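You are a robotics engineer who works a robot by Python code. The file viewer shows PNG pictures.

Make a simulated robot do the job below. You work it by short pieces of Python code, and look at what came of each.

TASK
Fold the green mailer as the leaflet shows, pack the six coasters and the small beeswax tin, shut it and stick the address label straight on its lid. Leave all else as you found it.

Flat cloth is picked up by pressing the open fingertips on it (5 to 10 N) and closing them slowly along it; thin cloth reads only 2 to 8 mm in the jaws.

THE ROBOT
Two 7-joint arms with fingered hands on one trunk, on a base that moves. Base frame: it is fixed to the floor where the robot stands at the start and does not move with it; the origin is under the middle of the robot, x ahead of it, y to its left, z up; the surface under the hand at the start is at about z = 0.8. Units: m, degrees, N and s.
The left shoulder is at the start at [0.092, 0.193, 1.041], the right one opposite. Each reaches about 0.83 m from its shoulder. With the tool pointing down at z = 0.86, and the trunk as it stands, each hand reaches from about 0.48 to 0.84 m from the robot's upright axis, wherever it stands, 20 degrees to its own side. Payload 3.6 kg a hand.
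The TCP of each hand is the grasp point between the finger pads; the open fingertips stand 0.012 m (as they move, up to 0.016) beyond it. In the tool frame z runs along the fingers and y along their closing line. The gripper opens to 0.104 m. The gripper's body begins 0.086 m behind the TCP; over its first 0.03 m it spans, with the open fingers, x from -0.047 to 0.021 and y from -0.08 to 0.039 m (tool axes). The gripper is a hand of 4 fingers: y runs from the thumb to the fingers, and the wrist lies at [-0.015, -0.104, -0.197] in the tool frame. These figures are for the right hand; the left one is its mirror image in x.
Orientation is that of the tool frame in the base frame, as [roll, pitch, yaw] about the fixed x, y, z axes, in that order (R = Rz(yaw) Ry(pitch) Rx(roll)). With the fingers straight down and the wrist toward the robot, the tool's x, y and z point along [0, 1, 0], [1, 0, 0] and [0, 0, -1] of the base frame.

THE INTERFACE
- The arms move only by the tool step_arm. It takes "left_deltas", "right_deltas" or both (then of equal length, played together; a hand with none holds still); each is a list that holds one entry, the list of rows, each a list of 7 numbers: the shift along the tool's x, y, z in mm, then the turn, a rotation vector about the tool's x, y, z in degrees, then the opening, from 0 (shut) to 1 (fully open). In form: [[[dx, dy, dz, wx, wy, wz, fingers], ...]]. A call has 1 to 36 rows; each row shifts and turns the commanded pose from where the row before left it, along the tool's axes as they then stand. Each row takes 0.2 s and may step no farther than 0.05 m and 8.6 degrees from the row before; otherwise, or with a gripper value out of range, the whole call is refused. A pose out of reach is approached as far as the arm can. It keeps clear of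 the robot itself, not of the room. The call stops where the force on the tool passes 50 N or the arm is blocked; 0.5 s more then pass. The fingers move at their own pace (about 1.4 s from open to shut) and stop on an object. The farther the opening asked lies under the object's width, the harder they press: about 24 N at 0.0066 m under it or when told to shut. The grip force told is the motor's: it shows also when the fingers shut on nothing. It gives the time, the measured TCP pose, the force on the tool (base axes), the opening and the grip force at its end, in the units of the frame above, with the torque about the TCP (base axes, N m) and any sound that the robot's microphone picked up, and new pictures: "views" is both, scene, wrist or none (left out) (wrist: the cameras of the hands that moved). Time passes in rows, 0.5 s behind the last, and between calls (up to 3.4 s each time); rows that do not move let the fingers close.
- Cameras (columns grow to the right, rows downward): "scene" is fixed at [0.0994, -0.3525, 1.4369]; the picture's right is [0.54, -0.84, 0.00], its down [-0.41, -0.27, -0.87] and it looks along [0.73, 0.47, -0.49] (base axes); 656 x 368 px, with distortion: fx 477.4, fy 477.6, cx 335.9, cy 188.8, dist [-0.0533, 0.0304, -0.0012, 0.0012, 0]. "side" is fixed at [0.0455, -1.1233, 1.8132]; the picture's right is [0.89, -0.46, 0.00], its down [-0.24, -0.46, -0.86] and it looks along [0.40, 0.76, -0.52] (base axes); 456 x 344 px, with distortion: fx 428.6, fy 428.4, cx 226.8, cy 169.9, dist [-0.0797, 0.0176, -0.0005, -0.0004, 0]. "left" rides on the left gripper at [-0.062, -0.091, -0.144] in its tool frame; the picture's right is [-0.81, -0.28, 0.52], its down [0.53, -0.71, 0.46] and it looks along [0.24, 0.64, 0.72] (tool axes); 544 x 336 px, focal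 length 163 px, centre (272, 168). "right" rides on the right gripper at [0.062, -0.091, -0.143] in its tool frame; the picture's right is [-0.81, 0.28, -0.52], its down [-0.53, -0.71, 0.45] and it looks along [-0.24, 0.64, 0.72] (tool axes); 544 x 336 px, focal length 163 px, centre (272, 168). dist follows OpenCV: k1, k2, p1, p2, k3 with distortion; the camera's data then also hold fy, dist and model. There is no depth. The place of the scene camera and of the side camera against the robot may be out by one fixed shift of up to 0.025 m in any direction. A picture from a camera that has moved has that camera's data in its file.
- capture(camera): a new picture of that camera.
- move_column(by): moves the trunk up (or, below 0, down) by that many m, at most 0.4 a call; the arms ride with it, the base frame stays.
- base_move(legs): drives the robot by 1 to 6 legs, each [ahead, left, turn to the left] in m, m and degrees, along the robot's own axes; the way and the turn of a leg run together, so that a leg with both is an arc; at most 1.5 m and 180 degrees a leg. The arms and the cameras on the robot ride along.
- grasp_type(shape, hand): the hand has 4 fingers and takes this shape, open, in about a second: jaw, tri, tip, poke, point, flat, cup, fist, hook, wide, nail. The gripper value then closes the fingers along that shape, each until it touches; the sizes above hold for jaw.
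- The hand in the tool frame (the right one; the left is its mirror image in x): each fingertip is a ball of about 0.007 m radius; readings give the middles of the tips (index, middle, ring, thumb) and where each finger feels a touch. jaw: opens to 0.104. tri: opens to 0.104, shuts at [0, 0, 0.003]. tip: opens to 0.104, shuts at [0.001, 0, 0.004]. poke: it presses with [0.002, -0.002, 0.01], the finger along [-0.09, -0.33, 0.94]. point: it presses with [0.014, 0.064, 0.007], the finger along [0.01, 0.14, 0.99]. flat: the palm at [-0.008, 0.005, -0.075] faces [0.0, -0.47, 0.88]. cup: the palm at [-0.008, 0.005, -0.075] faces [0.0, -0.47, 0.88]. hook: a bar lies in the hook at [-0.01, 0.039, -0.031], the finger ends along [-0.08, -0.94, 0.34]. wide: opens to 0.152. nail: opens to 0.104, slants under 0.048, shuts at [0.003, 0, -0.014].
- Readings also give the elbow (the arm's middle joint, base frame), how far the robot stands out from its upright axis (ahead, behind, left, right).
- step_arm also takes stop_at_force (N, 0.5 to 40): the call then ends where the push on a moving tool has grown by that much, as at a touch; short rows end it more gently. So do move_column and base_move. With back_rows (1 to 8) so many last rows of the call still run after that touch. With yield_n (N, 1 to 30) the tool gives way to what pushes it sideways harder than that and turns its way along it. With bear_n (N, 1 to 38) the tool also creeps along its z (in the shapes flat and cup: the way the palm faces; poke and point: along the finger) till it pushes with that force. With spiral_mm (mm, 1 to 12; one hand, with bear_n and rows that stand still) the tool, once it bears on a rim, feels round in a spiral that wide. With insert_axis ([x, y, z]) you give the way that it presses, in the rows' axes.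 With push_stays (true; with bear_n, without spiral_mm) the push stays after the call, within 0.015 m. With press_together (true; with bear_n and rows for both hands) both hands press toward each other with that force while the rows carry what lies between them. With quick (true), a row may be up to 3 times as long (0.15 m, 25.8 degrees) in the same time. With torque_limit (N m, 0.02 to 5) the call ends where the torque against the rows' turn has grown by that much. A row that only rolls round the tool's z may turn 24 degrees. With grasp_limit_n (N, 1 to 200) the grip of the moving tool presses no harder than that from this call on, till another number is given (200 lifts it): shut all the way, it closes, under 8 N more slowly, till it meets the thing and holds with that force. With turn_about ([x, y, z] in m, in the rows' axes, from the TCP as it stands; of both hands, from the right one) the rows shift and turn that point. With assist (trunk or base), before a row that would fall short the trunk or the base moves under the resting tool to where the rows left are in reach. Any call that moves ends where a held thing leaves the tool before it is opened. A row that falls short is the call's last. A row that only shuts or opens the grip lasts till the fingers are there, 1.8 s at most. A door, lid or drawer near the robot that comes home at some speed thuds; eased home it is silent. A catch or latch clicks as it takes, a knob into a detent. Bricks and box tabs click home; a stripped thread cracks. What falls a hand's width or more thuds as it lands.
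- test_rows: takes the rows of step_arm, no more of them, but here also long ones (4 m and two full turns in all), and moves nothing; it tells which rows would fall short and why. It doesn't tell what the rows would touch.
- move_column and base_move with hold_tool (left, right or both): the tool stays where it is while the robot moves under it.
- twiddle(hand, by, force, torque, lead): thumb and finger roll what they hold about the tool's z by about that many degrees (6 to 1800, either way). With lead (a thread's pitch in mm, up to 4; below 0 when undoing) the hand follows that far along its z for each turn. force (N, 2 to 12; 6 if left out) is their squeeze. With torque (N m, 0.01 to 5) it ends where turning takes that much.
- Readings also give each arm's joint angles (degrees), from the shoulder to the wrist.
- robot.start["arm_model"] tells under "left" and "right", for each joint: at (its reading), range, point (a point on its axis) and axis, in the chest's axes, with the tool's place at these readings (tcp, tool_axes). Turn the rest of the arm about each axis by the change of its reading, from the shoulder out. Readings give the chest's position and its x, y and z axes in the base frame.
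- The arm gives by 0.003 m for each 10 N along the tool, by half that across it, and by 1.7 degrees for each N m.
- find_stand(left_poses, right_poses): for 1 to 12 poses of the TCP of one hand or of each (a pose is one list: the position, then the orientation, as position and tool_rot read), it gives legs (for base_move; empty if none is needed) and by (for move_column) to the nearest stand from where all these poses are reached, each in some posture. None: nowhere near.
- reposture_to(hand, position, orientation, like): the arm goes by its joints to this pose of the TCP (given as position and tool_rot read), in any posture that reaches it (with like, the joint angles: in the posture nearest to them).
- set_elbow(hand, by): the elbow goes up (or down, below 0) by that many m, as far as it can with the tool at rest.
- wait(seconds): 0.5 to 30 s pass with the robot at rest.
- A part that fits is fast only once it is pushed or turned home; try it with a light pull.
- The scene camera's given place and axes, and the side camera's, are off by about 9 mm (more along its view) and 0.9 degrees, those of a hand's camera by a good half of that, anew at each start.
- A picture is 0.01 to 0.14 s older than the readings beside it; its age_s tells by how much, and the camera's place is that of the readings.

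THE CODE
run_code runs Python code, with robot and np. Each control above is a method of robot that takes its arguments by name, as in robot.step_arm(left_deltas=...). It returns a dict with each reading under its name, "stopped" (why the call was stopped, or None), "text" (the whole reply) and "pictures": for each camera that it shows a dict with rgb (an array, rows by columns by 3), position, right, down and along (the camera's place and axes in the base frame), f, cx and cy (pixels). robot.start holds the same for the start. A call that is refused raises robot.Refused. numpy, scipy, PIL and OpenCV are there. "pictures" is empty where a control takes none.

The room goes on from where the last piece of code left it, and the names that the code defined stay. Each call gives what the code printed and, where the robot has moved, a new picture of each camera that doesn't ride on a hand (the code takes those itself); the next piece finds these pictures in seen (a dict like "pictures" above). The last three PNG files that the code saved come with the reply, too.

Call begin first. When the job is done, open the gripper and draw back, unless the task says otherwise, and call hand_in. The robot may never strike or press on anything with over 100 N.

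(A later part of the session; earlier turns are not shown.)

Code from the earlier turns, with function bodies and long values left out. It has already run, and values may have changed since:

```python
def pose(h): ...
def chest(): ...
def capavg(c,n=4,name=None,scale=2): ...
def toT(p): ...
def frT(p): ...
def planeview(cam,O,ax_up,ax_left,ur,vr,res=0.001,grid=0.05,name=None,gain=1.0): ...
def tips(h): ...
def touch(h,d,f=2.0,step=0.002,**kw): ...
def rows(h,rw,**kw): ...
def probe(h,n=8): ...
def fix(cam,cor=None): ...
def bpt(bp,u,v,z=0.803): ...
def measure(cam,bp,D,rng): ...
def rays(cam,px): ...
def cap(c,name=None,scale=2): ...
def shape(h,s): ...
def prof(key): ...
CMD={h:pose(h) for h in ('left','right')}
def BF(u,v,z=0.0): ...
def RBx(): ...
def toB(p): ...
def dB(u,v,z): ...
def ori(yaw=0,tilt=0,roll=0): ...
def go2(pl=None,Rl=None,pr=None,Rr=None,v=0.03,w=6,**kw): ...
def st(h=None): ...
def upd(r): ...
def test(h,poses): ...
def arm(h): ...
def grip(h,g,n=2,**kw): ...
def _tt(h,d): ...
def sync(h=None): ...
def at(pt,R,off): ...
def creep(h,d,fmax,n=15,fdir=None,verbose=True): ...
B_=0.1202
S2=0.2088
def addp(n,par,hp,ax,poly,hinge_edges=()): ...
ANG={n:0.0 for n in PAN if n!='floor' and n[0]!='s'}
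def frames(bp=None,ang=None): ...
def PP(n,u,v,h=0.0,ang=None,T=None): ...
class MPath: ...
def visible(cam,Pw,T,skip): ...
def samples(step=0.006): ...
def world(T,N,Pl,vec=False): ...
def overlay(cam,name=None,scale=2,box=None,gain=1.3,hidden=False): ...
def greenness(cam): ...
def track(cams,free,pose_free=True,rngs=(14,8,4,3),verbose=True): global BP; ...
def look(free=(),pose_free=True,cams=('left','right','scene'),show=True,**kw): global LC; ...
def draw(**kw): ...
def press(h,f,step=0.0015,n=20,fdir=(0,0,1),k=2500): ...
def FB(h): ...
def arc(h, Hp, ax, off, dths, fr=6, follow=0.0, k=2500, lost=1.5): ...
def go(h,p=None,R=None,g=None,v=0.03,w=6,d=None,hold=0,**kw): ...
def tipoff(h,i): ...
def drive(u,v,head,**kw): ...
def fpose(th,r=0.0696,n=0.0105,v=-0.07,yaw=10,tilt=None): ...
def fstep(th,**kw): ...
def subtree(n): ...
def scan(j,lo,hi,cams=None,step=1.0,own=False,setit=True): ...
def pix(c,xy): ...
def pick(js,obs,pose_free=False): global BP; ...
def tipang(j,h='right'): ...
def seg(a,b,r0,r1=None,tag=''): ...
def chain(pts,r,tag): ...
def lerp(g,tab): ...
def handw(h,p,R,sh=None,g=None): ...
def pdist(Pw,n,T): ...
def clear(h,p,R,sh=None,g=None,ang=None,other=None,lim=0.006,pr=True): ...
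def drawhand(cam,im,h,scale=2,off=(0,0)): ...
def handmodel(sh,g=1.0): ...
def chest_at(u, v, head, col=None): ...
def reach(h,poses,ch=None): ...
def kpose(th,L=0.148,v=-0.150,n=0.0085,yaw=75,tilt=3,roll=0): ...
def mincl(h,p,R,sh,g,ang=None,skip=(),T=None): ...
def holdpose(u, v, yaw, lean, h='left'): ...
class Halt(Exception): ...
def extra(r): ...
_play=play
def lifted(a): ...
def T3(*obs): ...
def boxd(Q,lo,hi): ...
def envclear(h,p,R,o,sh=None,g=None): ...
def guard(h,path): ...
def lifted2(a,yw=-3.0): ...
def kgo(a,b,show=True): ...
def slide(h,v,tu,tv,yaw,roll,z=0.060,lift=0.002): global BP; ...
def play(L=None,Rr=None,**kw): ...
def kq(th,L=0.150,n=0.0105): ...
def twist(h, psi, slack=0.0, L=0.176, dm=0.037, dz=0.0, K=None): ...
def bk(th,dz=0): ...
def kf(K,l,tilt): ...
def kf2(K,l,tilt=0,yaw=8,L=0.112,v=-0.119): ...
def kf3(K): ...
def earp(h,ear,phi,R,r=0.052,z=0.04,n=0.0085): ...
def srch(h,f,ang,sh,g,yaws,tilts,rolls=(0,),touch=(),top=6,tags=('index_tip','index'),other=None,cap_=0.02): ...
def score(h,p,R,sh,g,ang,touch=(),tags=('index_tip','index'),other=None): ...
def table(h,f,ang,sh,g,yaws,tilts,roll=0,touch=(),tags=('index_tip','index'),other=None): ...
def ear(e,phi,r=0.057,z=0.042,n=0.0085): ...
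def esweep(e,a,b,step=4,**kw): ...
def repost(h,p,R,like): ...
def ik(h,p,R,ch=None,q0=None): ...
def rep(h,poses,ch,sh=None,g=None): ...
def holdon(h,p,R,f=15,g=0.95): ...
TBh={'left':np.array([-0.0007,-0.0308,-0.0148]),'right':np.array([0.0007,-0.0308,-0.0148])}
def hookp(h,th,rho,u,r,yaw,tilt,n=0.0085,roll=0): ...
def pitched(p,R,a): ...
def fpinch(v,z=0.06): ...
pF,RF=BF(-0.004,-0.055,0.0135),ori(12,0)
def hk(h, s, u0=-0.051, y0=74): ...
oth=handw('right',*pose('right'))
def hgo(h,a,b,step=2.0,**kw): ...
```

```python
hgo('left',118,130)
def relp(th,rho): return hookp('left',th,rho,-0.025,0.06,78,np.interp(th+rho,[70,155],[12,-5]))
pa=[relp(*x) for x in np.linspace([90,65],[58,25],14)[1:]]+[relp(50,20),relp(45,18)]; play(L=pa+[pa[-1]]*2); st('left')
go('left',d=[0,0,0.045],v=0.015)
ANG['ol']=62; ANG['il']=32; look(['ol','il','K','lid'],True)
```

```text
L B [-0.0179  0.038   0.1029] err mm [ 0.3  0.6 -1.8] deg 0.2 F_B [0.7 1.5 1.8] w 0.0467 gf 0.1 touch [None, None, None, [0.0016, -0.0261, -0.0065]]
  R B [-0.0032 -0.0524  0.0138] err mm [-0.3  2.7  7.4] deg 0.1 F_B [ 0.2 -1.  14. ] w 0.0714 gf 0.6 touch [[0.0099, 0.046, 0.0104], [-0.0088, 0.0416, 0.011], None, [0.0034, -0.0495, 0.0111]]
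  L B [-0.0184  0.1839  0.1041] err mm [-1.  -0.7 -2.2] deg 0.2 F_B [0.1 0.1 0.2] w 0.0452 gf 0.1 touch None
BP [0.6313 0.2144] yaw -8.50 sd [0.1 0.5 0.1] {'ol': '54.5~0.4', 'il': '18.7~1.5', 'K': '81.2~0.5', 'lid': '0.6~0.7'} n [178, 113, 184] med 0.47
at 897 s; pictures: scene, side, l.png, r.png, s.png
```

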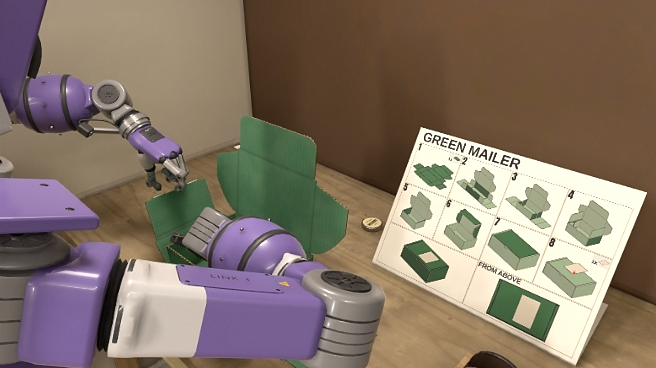

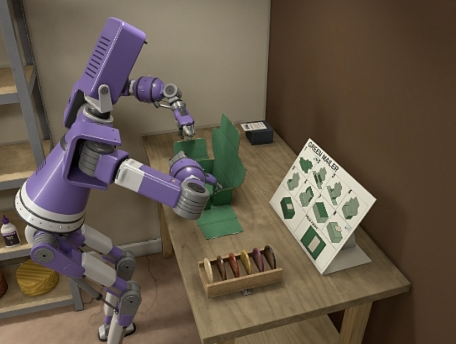

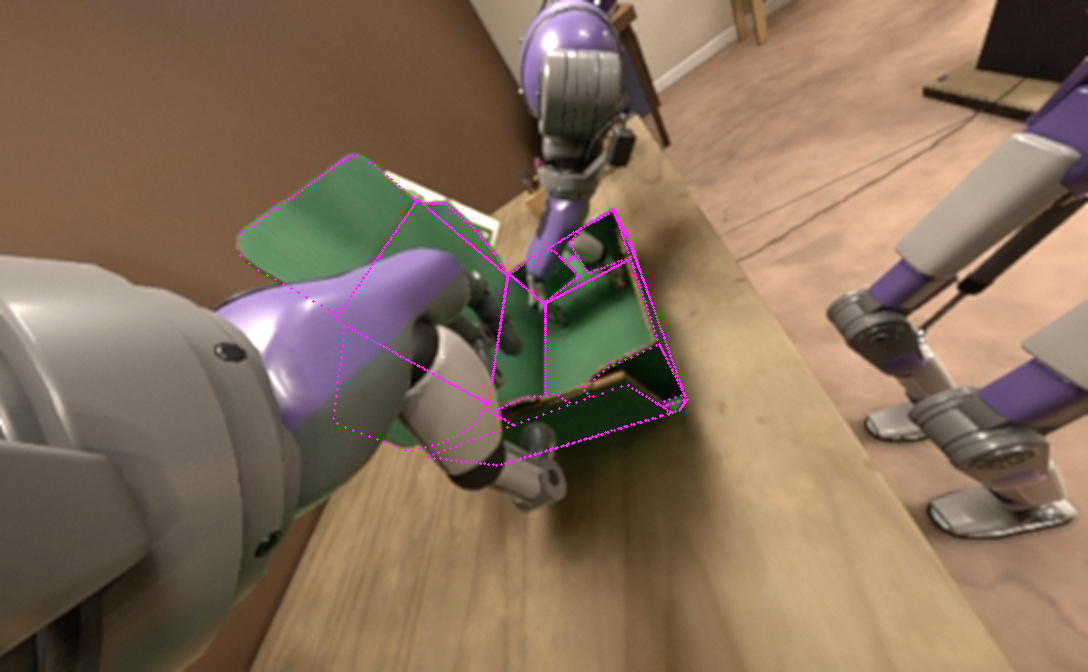

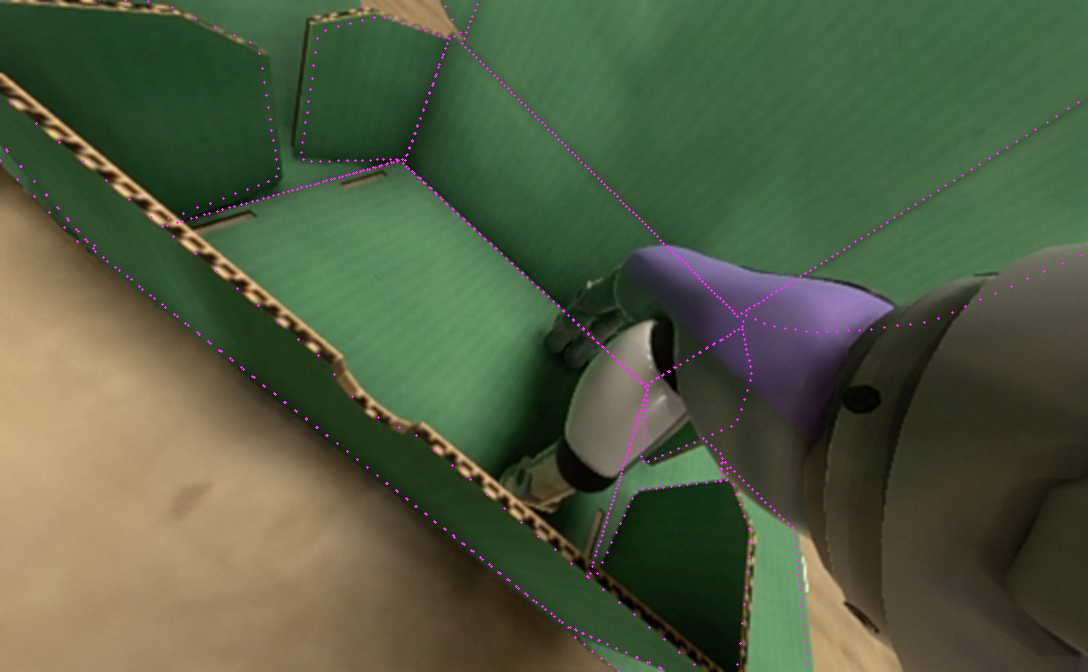

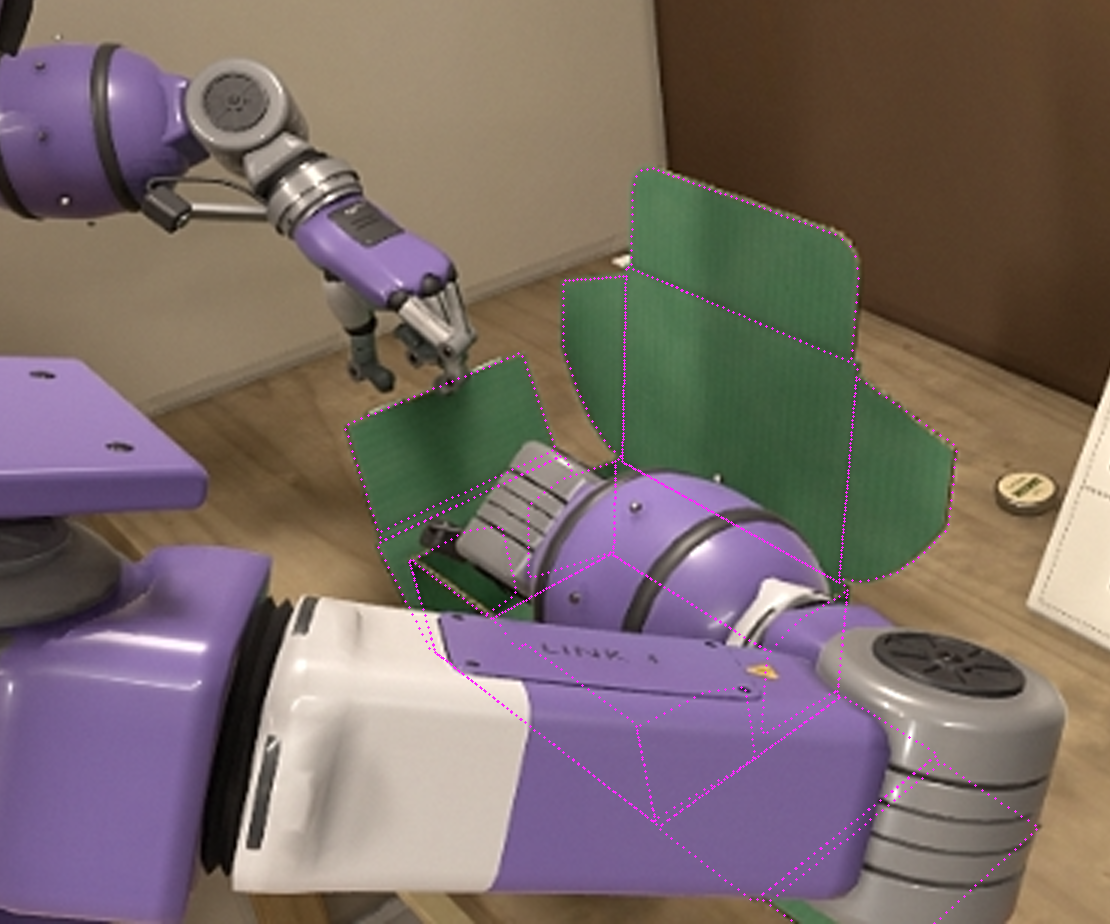

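```python
def rollp(h,th,rho,u=-0.003,yaw=None,tilt=None,dist=None,r=None,zt=None,sq=0.0):
    s=h[0]; sv=1 if h=='left' else -1
    an=dict(ANG); an['o'+s]=th; an['i'+s]=rho
    if r is None: r=np.interp(rho,[90,130,180],[0.062,0.060,0.053])
    f=PP('i'+s,u,sv*(S2+r),-0.0085,ang=an)
    if tilt is None:
        zt=np.interp(rho,[70,90,120,150,180],[0.066,0.058,0.044,0.034,0.031]) if zt is None else zt
        t=BF(u,sv*(B_+0.0088),zt); d=toB(f)-toB(t); dist=np.hypot(d[1],d[2]); tilt=np.degrees(np.arctan2(d[2],-sv*d[1])); yaw=90 if yaw is None else yaw
    R=ori(-sv*yaw,tilt); g=float(np.clip((dist-sq-0.015)/0.104,0,1))
    return at(f,R,[0.011*sv,dist/2,0.004]),R,g
def rp(h,s,th0=50,rho0=17):
    # s<90: outer angle; s>=90: roll = s-45
    if s<90: th=s; rho=np.interp(s,[th0,90],[rho0,45])
    else: th=90; rho=s-45
    if rho<75: return rollp(h,th,rho,yaw=np.interp(s,[50,90,120],[62,76,86]),tilt=np.interp(s,[50,90,120],[38,34,33]),dist=np.interp(s,[90,120],[0.094,0.0845])),th,rho
    return rollp(h,th,rho,yaw=np.interp(s,[120,150],[86,90])),th,rho
for s in [48,60,75,90,105,119,121,135,150,165,180,195,210,225]:
    (p,R,g),th,rho=rp('left',s); print(s,rho,toB(p),'g %.2f'%g,rep('left',[(p,R)],None,'jaw',g).strip()); clear('left',p,R,'jaw',g,ang={'ol':th,'il':rho},other=oth,lim=0.008)
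```

```text
48 17.0 [-0.0313  0.2424  0.0947] g 0.76 [ 148   99 -144  111  161  -39 -101] e12 elb(0.19,0.79,1.12) wall 0.08
    index/il:-8 index_tip/il:-7 middle/il:-6 middle_tip/il:0 ring/il:5
60 24.0 [-0.0296  0.21    0.1144] g 0.76 [ 150   95 -144  114  161  -37  -98] e9 elb(0.21,0.79,1.13) wall 0.08
    index/il:-7 index_tip/il:-6 middle/il:-2 middle_tip/il:0
75 34.5 [-0.0268  0.1633  0.1245] g 0.76 [ 56  85 -49 114 161 -38 -97] e0 elb(0.25,0.78,1.12) wall 0.08
    index/il:-5 index_tip/il:-4 middle/il:-1 middle_tip/il:0 ring/il:8
90 45 [-0.0236  0.1173  0.1165] g 0.76 [ 97  79 -91 115 160 -34 -96] e0 elb(0.29,0.78,1.12) wall 0.09
    index/il:-3 index_tip/il:-2 middle/il:-1 middle_tip/il:0 ring/il:6 ring_tip/il:7
105 60 [-0.02    0.1048  0.1063] g 0.71 [ 91  74 -84 110 155 -39 -93] e0 elb(0.31,0.77,1.10) wall 0.10
    middle/il:-1 index/il:-1 index_tip/il:0 middle_tip/il:0 ring/il:4 ring_tip/il:5
119 74 [-0.0168  0.0959  0.0943] g 0.67 [ 86  70 -78 106 150 -45 -92] e0 elb(0.32,0.76,1.09) wall 0.11
    thumb/eFl:-1 middle/il:-1 thumb_tip/eFl:0 thumb/ol:0 middle_tip/il:0 index/il:0 thumb_tip/ol:1 index_tip/il:1 ring/il:3 ring_tip/il:4
121 76 [-0.0165  0.095   0.0911] g 0.68 [ 87  69 -81 105 154 -45 -95] e0 elb(0.33,0.76,1.09) wall 0.11
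    thumb/eFl:-2 thumb_tip/eFl:-1 thumb/ol:-1 middle/il:-1 thumb_tip/ol:0 middle_tip/il:0 index/il:0 index_tip/il:1 ring/il:3 ring_tip/il:4
135 90 [-0.0154  0.0928  0.0809] g 0.67 [ 97  67 -89 105 146 -44 -88] e0 elb(0.34,0.75,1.10) wall 0.11
    thumb/eFl:-2 thumb_tip/eFl:-1 thumb/ol:-1 middle/il:-1 middle_tip/il:0 index/il:0 thumb_tip/ol:1 index_tip/il:1 ring/il:2 ring_tip/il:3
150 105 [-0.014   0.0929  0.0692] g 0.63 [ 95  65 -86 105 134 -46 -78] e0 elb(0.35,0.75,1.09) wall 0.12
    thumb/eFl:-2 thumb_tip/eFl:-1 thumb/ol:-1 middle/il:-1 middle_tip/il:0 index/il:0 thumb_tip/ol:1 index_tip/il:1 ring/il:2 ring_tip/il:3
165 120 [-0.014   0.0946  0.0579] g 0.56 [ 99  64 -90 106 128 -45 -72] e0 elb(0.36,0.74,1.10) wall 0.12
    thumb/eFl:-2 thumb_tip/eFl:-1 thumb/ol:-1 middle/il:-1 middle_tip/il:0 index/il:0 thumb_tip/ol:1 index_tip/il:1 ring/il:2 ring_tip/il:3
180 135 [-0.014   0.0984  0.0486] g 0.47 [ 99  63 -89 107 119 -47 -64] e0 elb(0.37,0.74,1.10) wall 0.13
    thumb/eFl:-2 thumb_tip/eFl:-1 thumb/ol:-1 middle/il:-1 index/il:-1 thumb_tip/ol:0 index_tip/il:0 middle_tip/il:0 ring/il:1 ring_tip/il:2
195 150 [-0.014   0.1041  0.041 ] g 0.35 [ 99  62 -89 108 114 -48 -60] e0 elb(0.37,0.74,1.10) wall 0.13
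    thumb/eFl:-3 thumb_tip/eFl:-1 thumb/ol:-1 middle/il:-1 index/il:-1 thumb_tip/ol:0 index_tip/il:0 ring/il:0 middle_tip/il:0 ring_tip/il:1
210 165 [-0.014   0.1104  0.037 ] g 0.22 [100  61 -89 109 107 -51 -53] e0 elb(0.37,0.73,1.10) wall 0.13
    thumb/eFl:-3 thumb/ol:-2 thumb_tip/eFl:-1 middle/il:-1 index/il:-1 thumb_tip/ol:0 index_tip/il:0 ring/il:0 middle_tip/il:0 ring_tip/il:1
225 180 [-0.014   0.1172  0.0349] g 0.08 [100  61 -89 109 105 -52 -52] e0 elb(0.37,0.73,1.10) wall 0.13
    thumb/eFl:-3 thumb/ol:-2 thumb_tip/eFl:-1 middle/il:-1 ring/il:-1 index/il:-1 thumb_tip/ol:0 ring_tip/il:0 index_tip/il:0 middle_tip/il:0 ring/ol:5 index/ol:5 thumb/il:5 index/eFl:6 ring/eKl:6 ring_tip/ol:6 middle/ol:6 index_tip/ol:6 middle_tip/ol:6 thumb_tip/il:6 index_tip/eFl:7 ring_tip/eKl:7 middle/eFl:8 middle_tip/eFl:8
at 897 s; pictures: none, as the robot has not moved
```

```python
def nailT(h,g):
    y=np.interp(g,[0,0.25,0.45],[0.005,0.02,0.0308]); return np.array([TBh[h][0],-y,-0.0148])
def hk2(h,th,rho,u=-0.025):
    sv=1 if h=='left' else -1; an=dict(ANG); an['o'+h[0]]=th; an['i'+h[0]]=rho
    g=float(np.interp(rho,[45,75,95,110],[0.45,0.27,0.2,0.1])); R=ori(-sv*78,np.interp(th+rho,[70,155,180,200],[12,-3,-3,-12]))
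    return at(PP('i'+h[0],u,sv*(S2+0.06),-0.0085,ang=an),R,nailT(h,g)),R,g
for th,rho in [(48,17),(70,25),(90,40),(90,65),(90,80),(90,95),(90,110)]:
    p,R,g=hk2('left',th,rho); print(th,rho,toB(p),g); clear('left',p,R,'nail',g,ang={'ol':th,'il':rho},other=oth,lim=0.012)
```

```text
48 17 [-0.0174  0.1795  0.1106] 0.45
    thumb/il:-1 thumb_tip/il:0 curl/il:11
70 25 [-0.0176  0.1208  0.135 ] 0.45
    thumb/il:-2 thumb_tip/il:0 curl/il:5
90 40 [-0.0178  0.0557  0.1271] 0.45
    thumb/il:-2 thumb_tip/il:-1 curl/il:4
90 65 [-0.0194  0.0432  0.1061] 0.33
    thumb/il:-2 thumb_tip/il:-1 curl/il:6
90 80 [-0.0203  0.0398  0.0916] 0.2525
    thumb/il:-2 thumb_tip/il:-1 index/other:5 curl/il:11
90 95 [-0.0211  0.04    0.075 ] 0.2
    thumb/il:-2 thumb_tip/il:-1 index/other:3 index/il:9 index_tip/il:10
90 110 [-0.0227  0.0484  0.0581] 0.1
    thumb/il:-3 thumb_tip/il:-1 index_tip/il:3 index/il:3
at 897 s; pictures: none, as the robot has not moved
```

```python
def lin(a,b,n): return np.linspace(a,b,n+1)[1:]
p,R,g=hk2('left',48,17); go('left',p,R,v=0.012)
pa=[hk2('left',*x) for x in np.vstack([lin([48,17],[90,40],16),lin([90,40],[90,110],20)])]
play(L=pa+[pa[-1]]*3); st(); ANG['ol']=88; ANG['il']=110; look(None)
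```

```text
STOPPED: stopped in row 3 (left hand): the held thing left the tool; the commanded pose is now the measured one
  L B [-0.022   0.047   0.0587] err mm [-0.2 -1.   1.1] deg 0.1 F_B [ 1.2 -1.7  2. ] w 0.0118 gf 0.1 touch [None, None, None, [0.0009, -0.0158, -0.0075]]
  R B [-0.0032 -0.0539  0.0142] err mm [-0.2  2.7  7.8] deg 0.4 F_B [ 0.4 -0.4 14. ] w 0.0723 gf 0.3 touch [None, [-0.0067, 0.0427, 0.0122], None, [0.0039, -0.0494, 0.0105]]
at 907 s; pictures: scene, side, l.png, r.png, s.png
```

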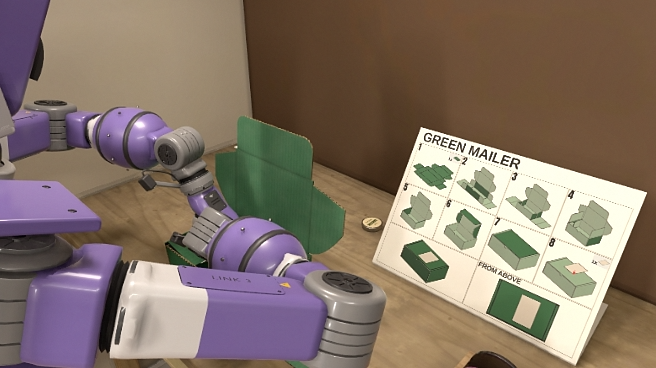

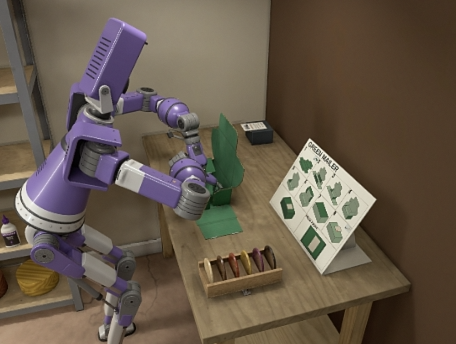

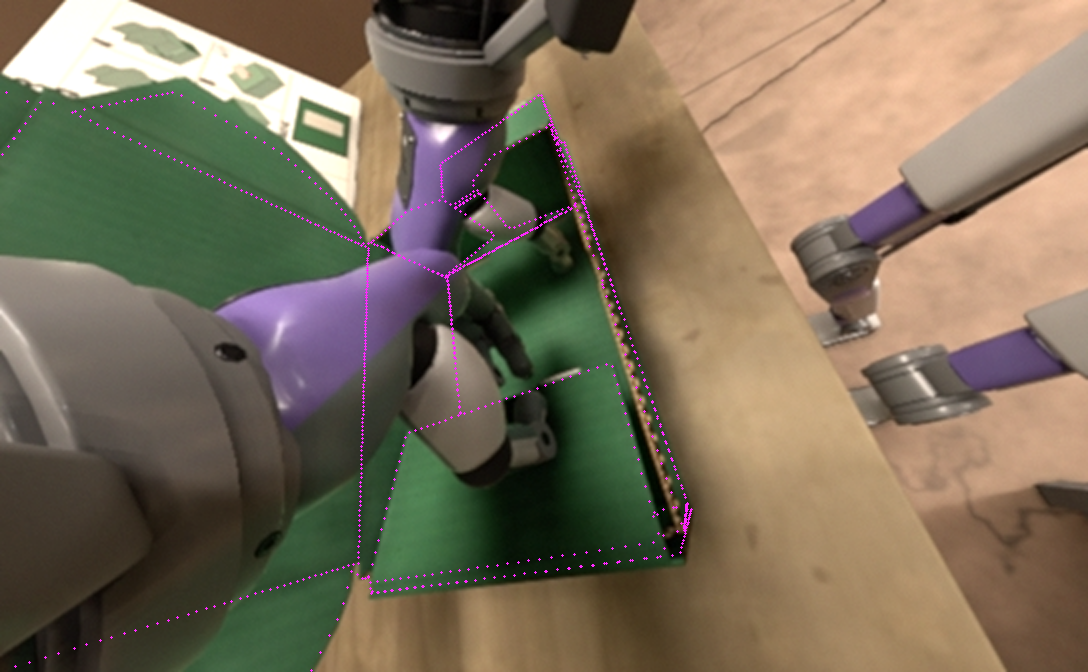

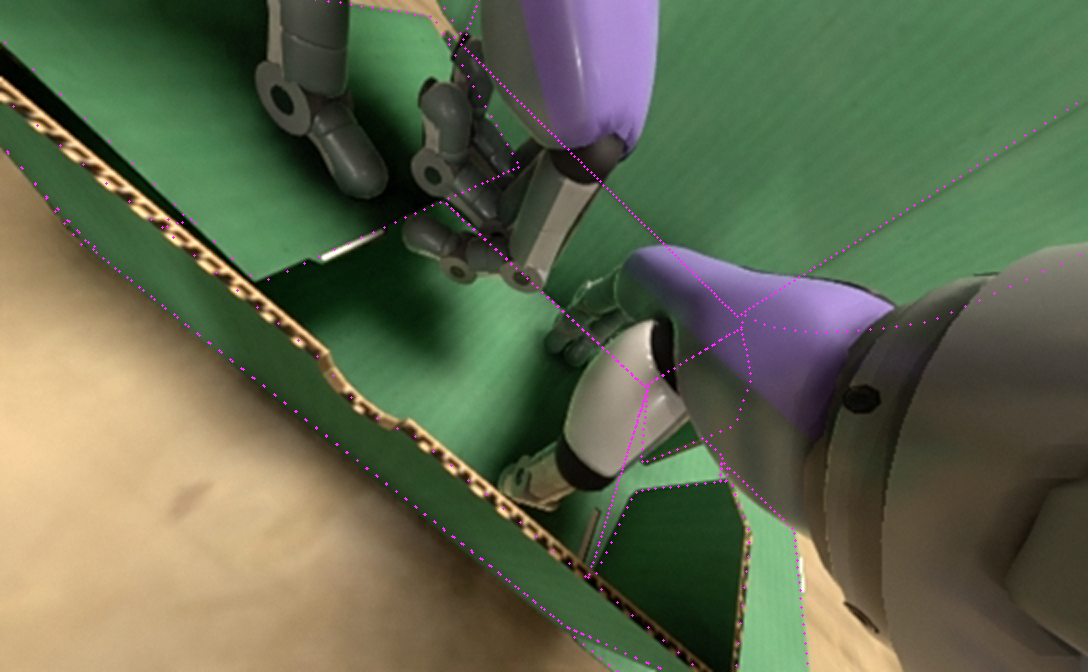

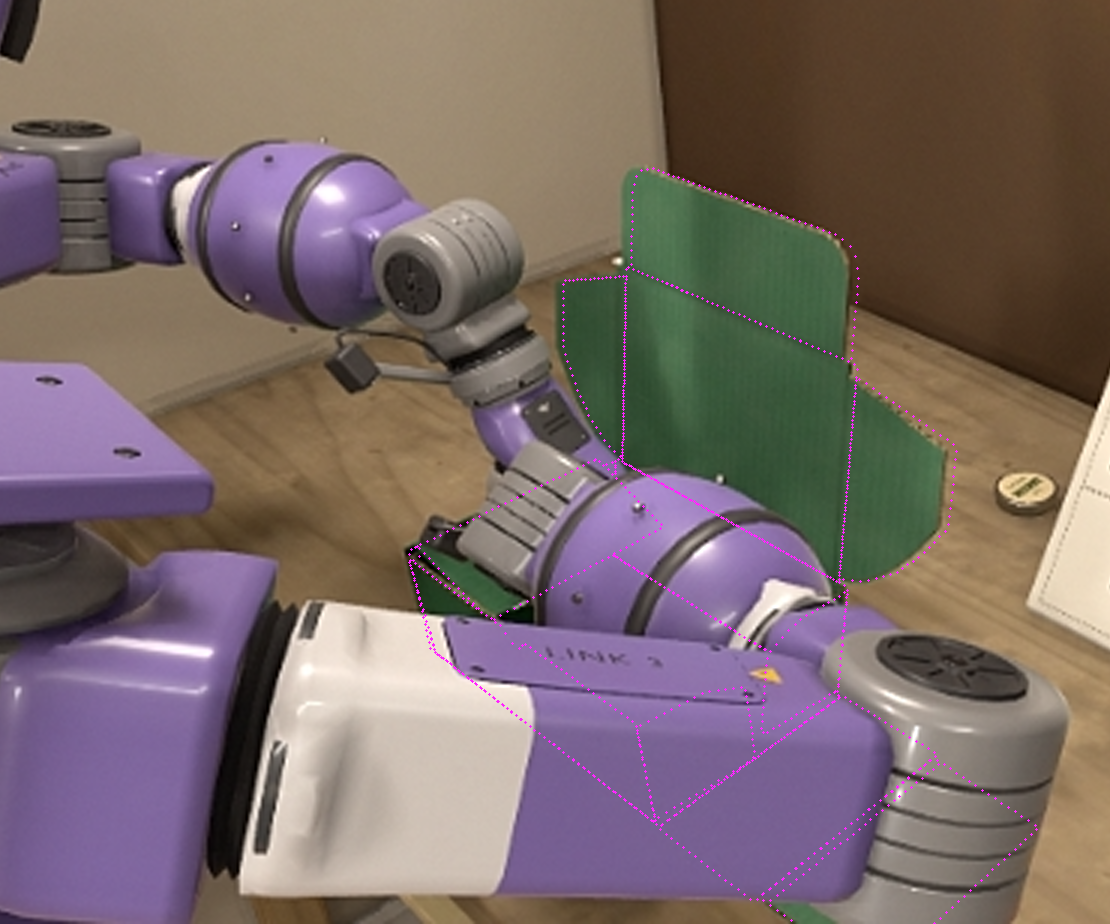

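```python
def playr(**kw):
    # play, and carry on behind a harmless 'left the tool' stop
    key='L' if kw.get('L') is not None else 'Rr'; h='left' if key=='L' else 'right'; pa=list(kw.pop(key))
    for i in range(4):
        r=play(**{key:pa},**kw)
        if not(r['stopped'] and 'left the tool' in r['stopped']): return r
        k=int(np.argmin([np.linalg.norm(q[0]-CMD[h][0]) for q in pa])); pa=pa[min(k+1,len(pa)-1):]
    return r
pa=[hk2('left',*x) for x in np.vstack([lin([88,110],[78,88],7),lin([78,88],[56,55],10),lin([56,55],[48,42],4)])]
playr(L=pa+[pa[-1]]*2); st()
go('left',d=RBx()@np.array([0,0.0,0.045]),v=0.015)
ANG['ol']=56; ANG['il']=60; look(['ol','il','K','lid'],True)
```

```text
L B [-0.0187  0.1537  0.1172] err mm [-1.2 -0.5 -1.2] deg 0.1 F_B [ 0.  -0.1  0.6] w 0.0453 gf 0.0 touch [[0.0, 0.0257, -0.0176], [0.0117, 0.028, -0.0218], None, None]
  R B [-0.0033 -0.054   0.0142] err mm [-0.3  2.7  7.8] deg 0.2 F_B [-0.3  0.1  1.3] w 0.0724 gf 0.7 touch [None, [-0.0071, 0.0428, 0.0125], None, [0.0035, -0.0488, 0.0113]]
BP [0.6316 0.2161] yaw -8.79 sd [0.1 0.5 0.1] {'ol': '55.4~0.4', 'il': '62.6~0.5', 'K': '82.6~0.6', 'lid': '0.3~0.8'} n [195, 113, 182] med 0.50
at 914 s; pictures: scene, side, l.png, r.png, s.png
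```

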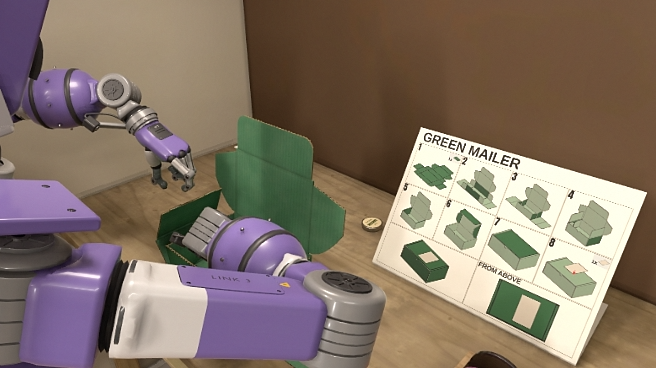

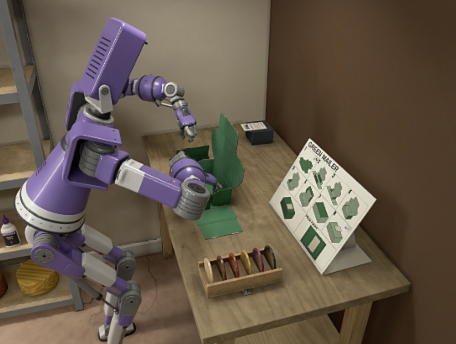

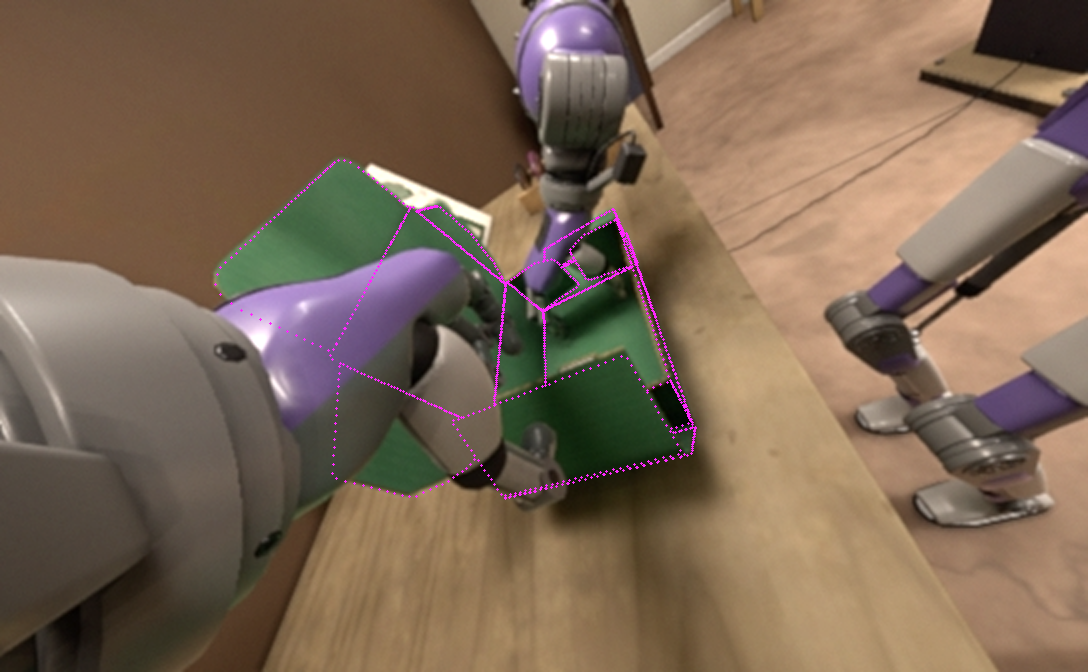

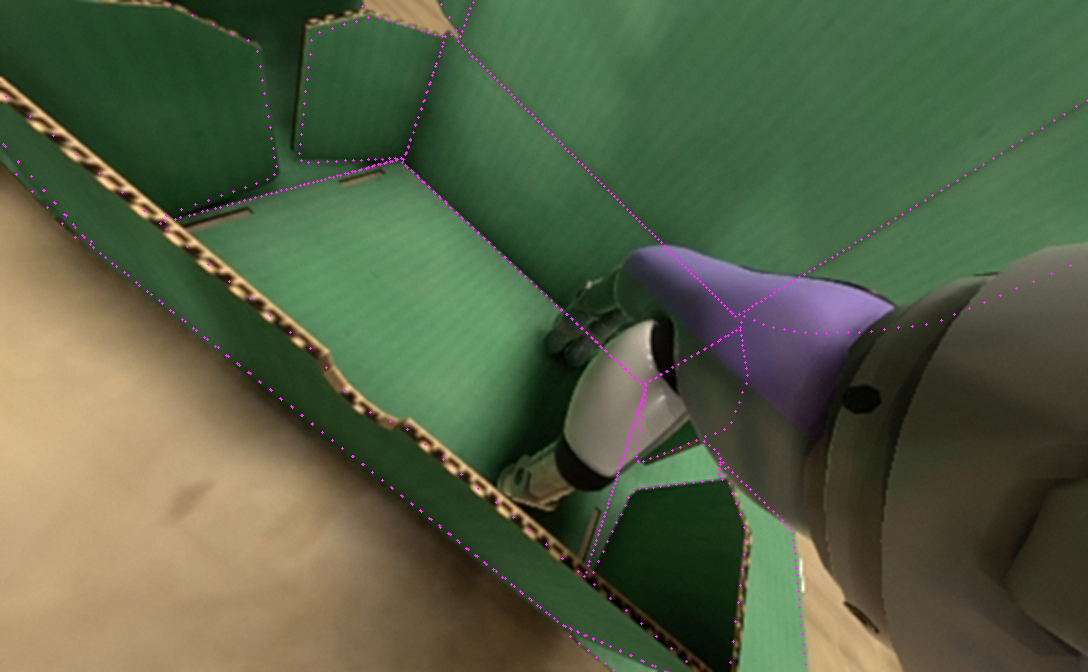

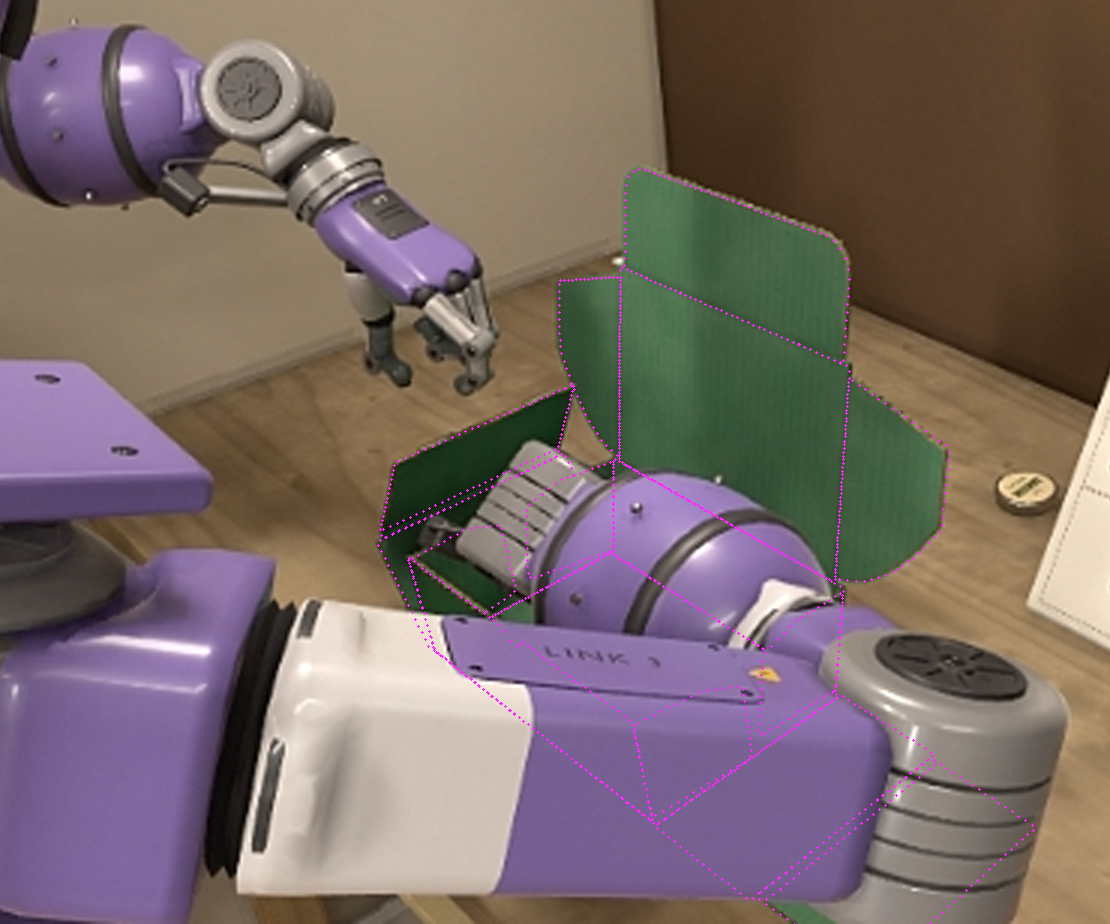

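```python
_play0=_play
def _play(L=None,Rr=None,**kw):
    r=_play0(L,Rr,**kw)
    if r['stopped']: sync()
    return r
sync(); press('right',16)
def rq(h,s,**kw):
    # s<90: outer angle with the roll growing to 88; from 90 on: the roll
    if s<90:
        th=s; rho=np.interp(s,[50,90],[58,90])
        return rollp(h,th,rho,yaw=np.interp(s,[50,90],[76,88]),tilt=np.interp(s,[50,90],[25,28]),dist=np.interp(s,[70,90],[0.092,0.0828]),**kw),th,rho
    return rollp(h,90,s,yaw=np.interp(s,[90,110],[88,90]),**kw),90,s
for s in [48,60,75,89,91]:
    (p,R,g),th,rho=rq('left',s); print(s,rho,toB(p),'g %.2f'%g,rep('left',[(p,R)],None,'jaw',g).strip()); clear('left',p,R,'jaw',g,ang={'ol':th,'il':rho},other=oth,lim=0.006)
go('left',BF(-0.025,0.205,0.185),ori(-76,15),v=0.015); shape('left','jaw')
(p,R,g),_,_=rq('left',48); go('left',p+RBx()@np.array([0,0.015,0.03]),R,g=g,v=0.015); go('left',p,R,v=0.008,hold=1); st('left')
pa=[rq('left',s)[0] for s in lin(48,135,40)]; playr(L=pa+[pa[-1]]*3); st(); ANG['ol']=90; ANG['il']=135; look(None)
```

```text
R B [-0.0013 -0.0559  0.0153] err mm [ 0.7 -0.1  8.8] deg 0.3 F_B [-0.5 -1.2 16.7] w 0.0714 gf 0.6 touch [[0.0103, 0.0457, 0.0113], [-0.0088, 0.0416, 0.0111], None, [0.0035, -0.0503, 0.0114]]
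48 58.0 [-0.0242  0.2072  0.1149] g 0.74 [100  85 -89 107 150 -49 -88] e0 elb(0.26,0.78,1.14) wall 0.08
    index/il:-4 index_tip/il:-3 middle/il:-1 middle_tip/il:0 ring/il:6
60 66.0 [-0.022   0.1717  0.1178] g 0.74 [101  81 -89 109 148 -47 -86] e0 elb(0.28,0.78,1.13) wall 0.08
    index/il:-3 index_tip/il:-2 middle/il:-1 middle_tip/il:0 ring/il:5
75 78.0 [-0.0187  0.1279  0.1058] g 0.72 [100  75 -89 108 148 -45 -86] e0 elb(0.31,0.77,1.12) wall 0.10
    middle/il:-1 index/il:-1 index_tip/il:0 middle_tip/il:0 ring/il:4 ring_tip/il:5
89 89.2 [-0.0155  0.0938  0.0828] g 0.66 [ 86  67 -76 105 141 -47 -84] e0 elb(0.33,0.75,1.08) wall 0.11
    thumb/eFl:-2 thumb/ol:-2 thumb_tip/eFl:-1 middle/il:-1 thumb_tip/ol:0 middle_tip/il:0 index/il:0 index_tip/il:1 ring/il:3 ring_tip/il:4
91 91 [-0.0153  0.0927  0.0802] g 0.67 [ 89  67 -80 105 141 -46 -84] e0 elb(0.34,0.75,1.08) wall 0.11
    thumb/eFl:-2 thumb_tip/eFl:-1 thumb/ol:-1 middle/il:-1 middle_tip/il:0 index/il:0 thumb_tip/ol:1 index_tip/il:1 ring/il:2 ring_tip/il:3
  L B [-0.0231  0.2064  0.1145] err mm [ 1.  -0.8 -0.4] deg 0.2 F_B [-0.2 -0.7  0.2] w 0.0774 gf 0.1 touch None
  L B [-0.0145  0.0981  0.0485] err mm [-0.5 -0.3 -0.1] deg 0.1 F_B [0.3 1.6 2.2] w 0.0455 gf 0.7 touch [[-0.0056, 0.0231, 0.0077], None, [0.0275, 0.0218, 0.0039], [0.0004, -0.0244, 0.0036]]
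  R B [-0.001  -0.0557  0.0153] err mm [1.  0.1 8.8] deg 0.3 F_B [-0.6 -1.4 16.7] w 0.0716 gf 0.3 touch [[0.0096, 0.0455, 0.011], [-0.0098, 0.0424, 0.0115], None, [0.0042, -0.0504, 0.0107]]
at 933 s; pictures: scene, side, l.png, r.png, s.png
```

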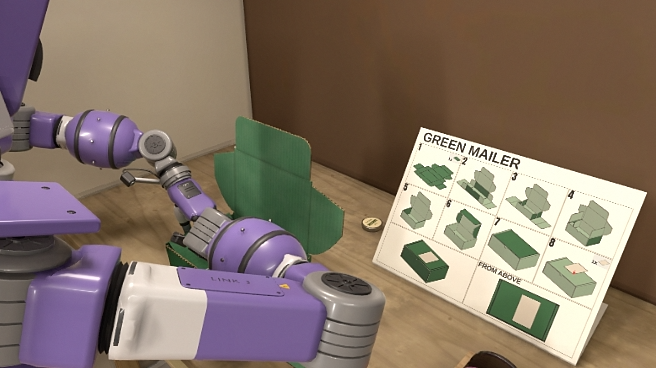

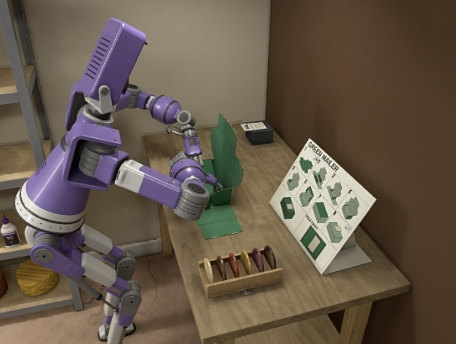

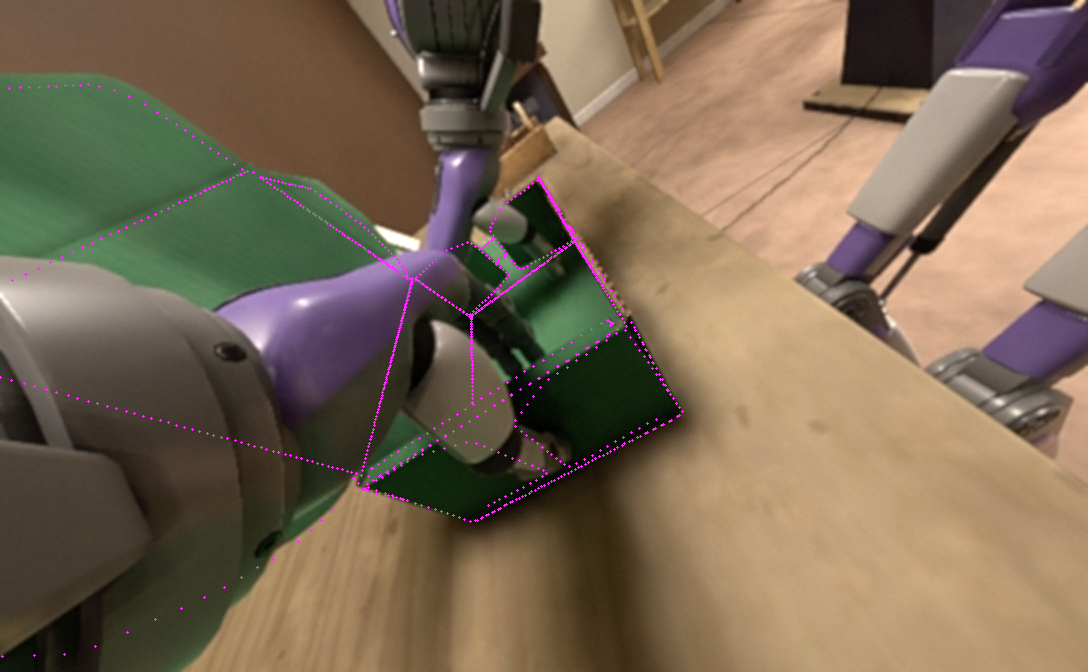

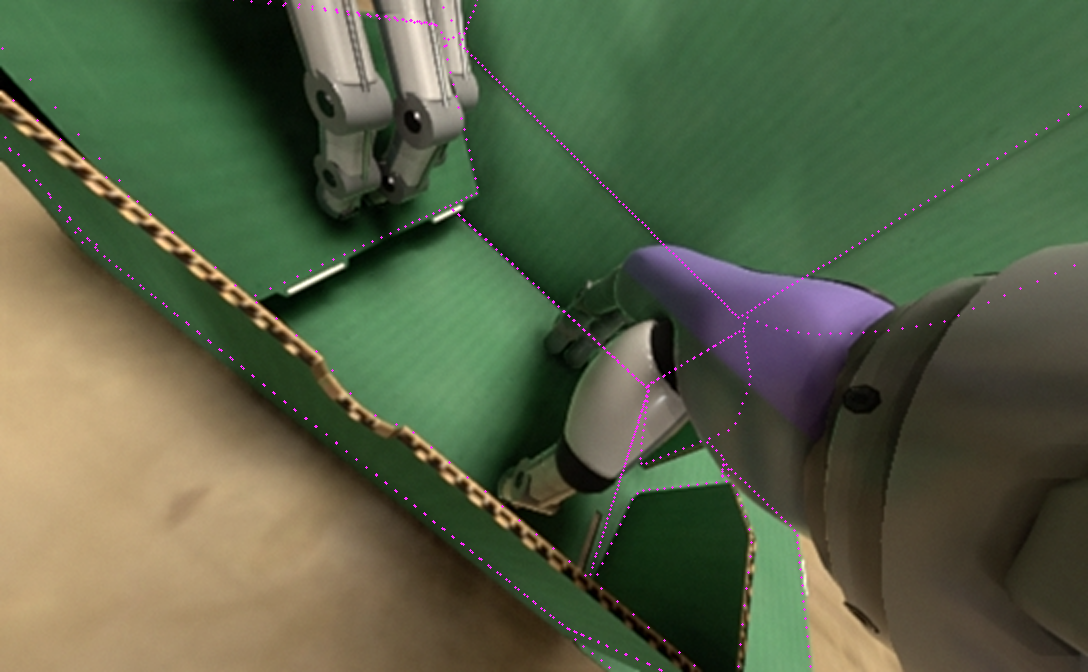

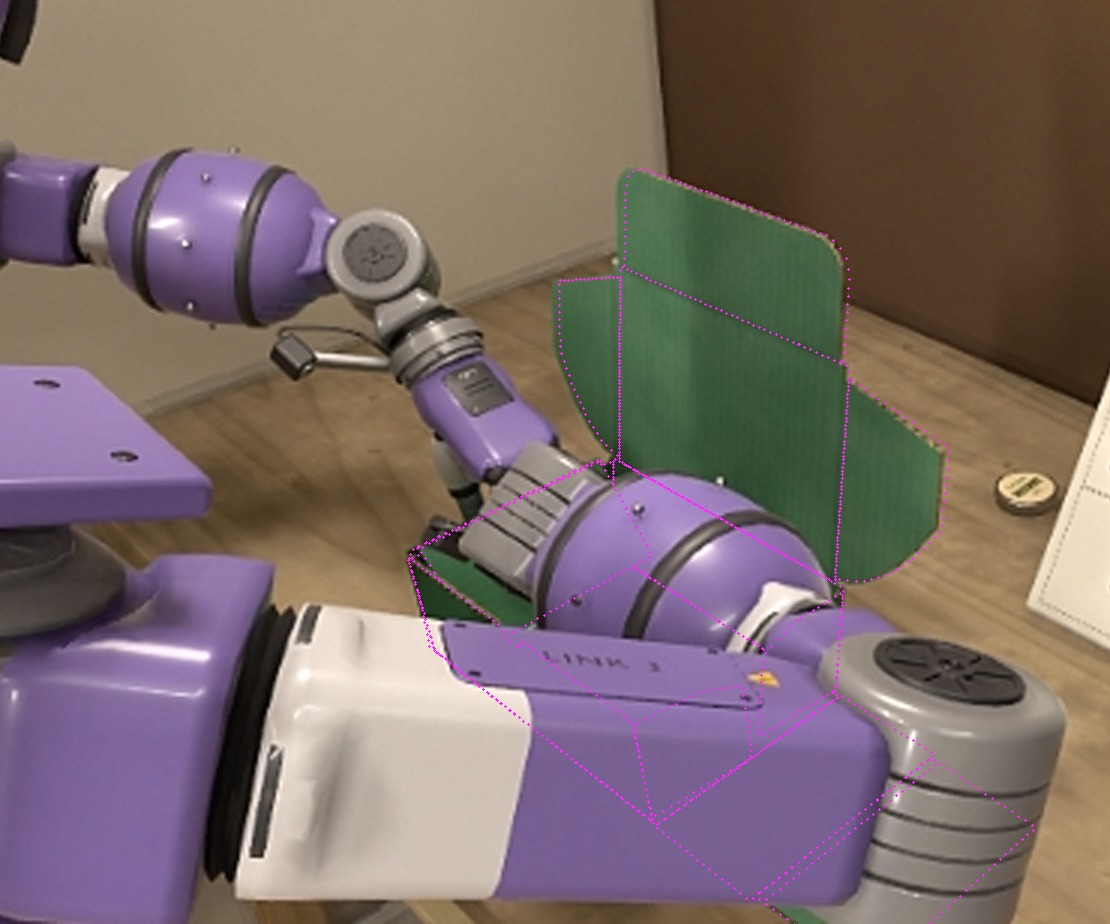

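```python
pa=[rq('left',s)[0] for s in lin(135,165,14)]; playr(L=pa+[pa[-1]]*2); st()
pa=[rq('left',s)[0] for s in lin(165,180,10)]; r=playr(L=pa+[pa[-1]]*3); st(); print([l for l in r['text'].split('\n') if 'sound' in l or 'heard' in l or 'click' in l]); ANG['il']=180; look(None)
```

```text
L B [-0.0138  0.1129  0.0379] err mm [0.2 2.5 0.9] deg 0.4 F_B [-1.   6.3  3.3] w 0.0218 gf 4.7 touch [[-0.0057, 0.0099, 0.0038], None, [0.0282, 0.0088, -0.0001], [0.0, -0.0092, 0.0028]]
  R B [-0.0012 -0.0556  0.0153] err mm [0.9 0.2 8.8] deg 0.2 F_B [-0.3 -1.8 15.9] w 0.0716 gf 0.8 touch [[0.0102, 0.0459, 0.0103], [-0.0093, 0.0416, 0.0106], None, [0.0044, -0.05, 0.0111]]
  L B [-0.0142  0.117   0.0348] err mm [-0.2 -0.2 -0.1] deg 0.1 F_B [0.6 2.1 1.3] w 0.0121 gf 12.9 touch [[-0.0059, 0.0065, 0.0035], [0.0105, 0.0063, 0.0025], [0.0269, 0.0053, 0.0006], [-0.0003, -0.0027, 0.0014]]
  R B [-0.0018 -0.0559  0.0136] err mm [ 0.2 -0.1  7.1] deg 0.2 F_B [-0.7 -1.  16.1] w 0.0716 gf 0.5 touch [[0.0102, 0.046, 0.0105], [-0.0094, 0.042, 0.0112], None, [0.0042, -0.0507, 0.0108]]
[]
at 940 s; pictures: scene, side, l.png, r.png, s.png
```

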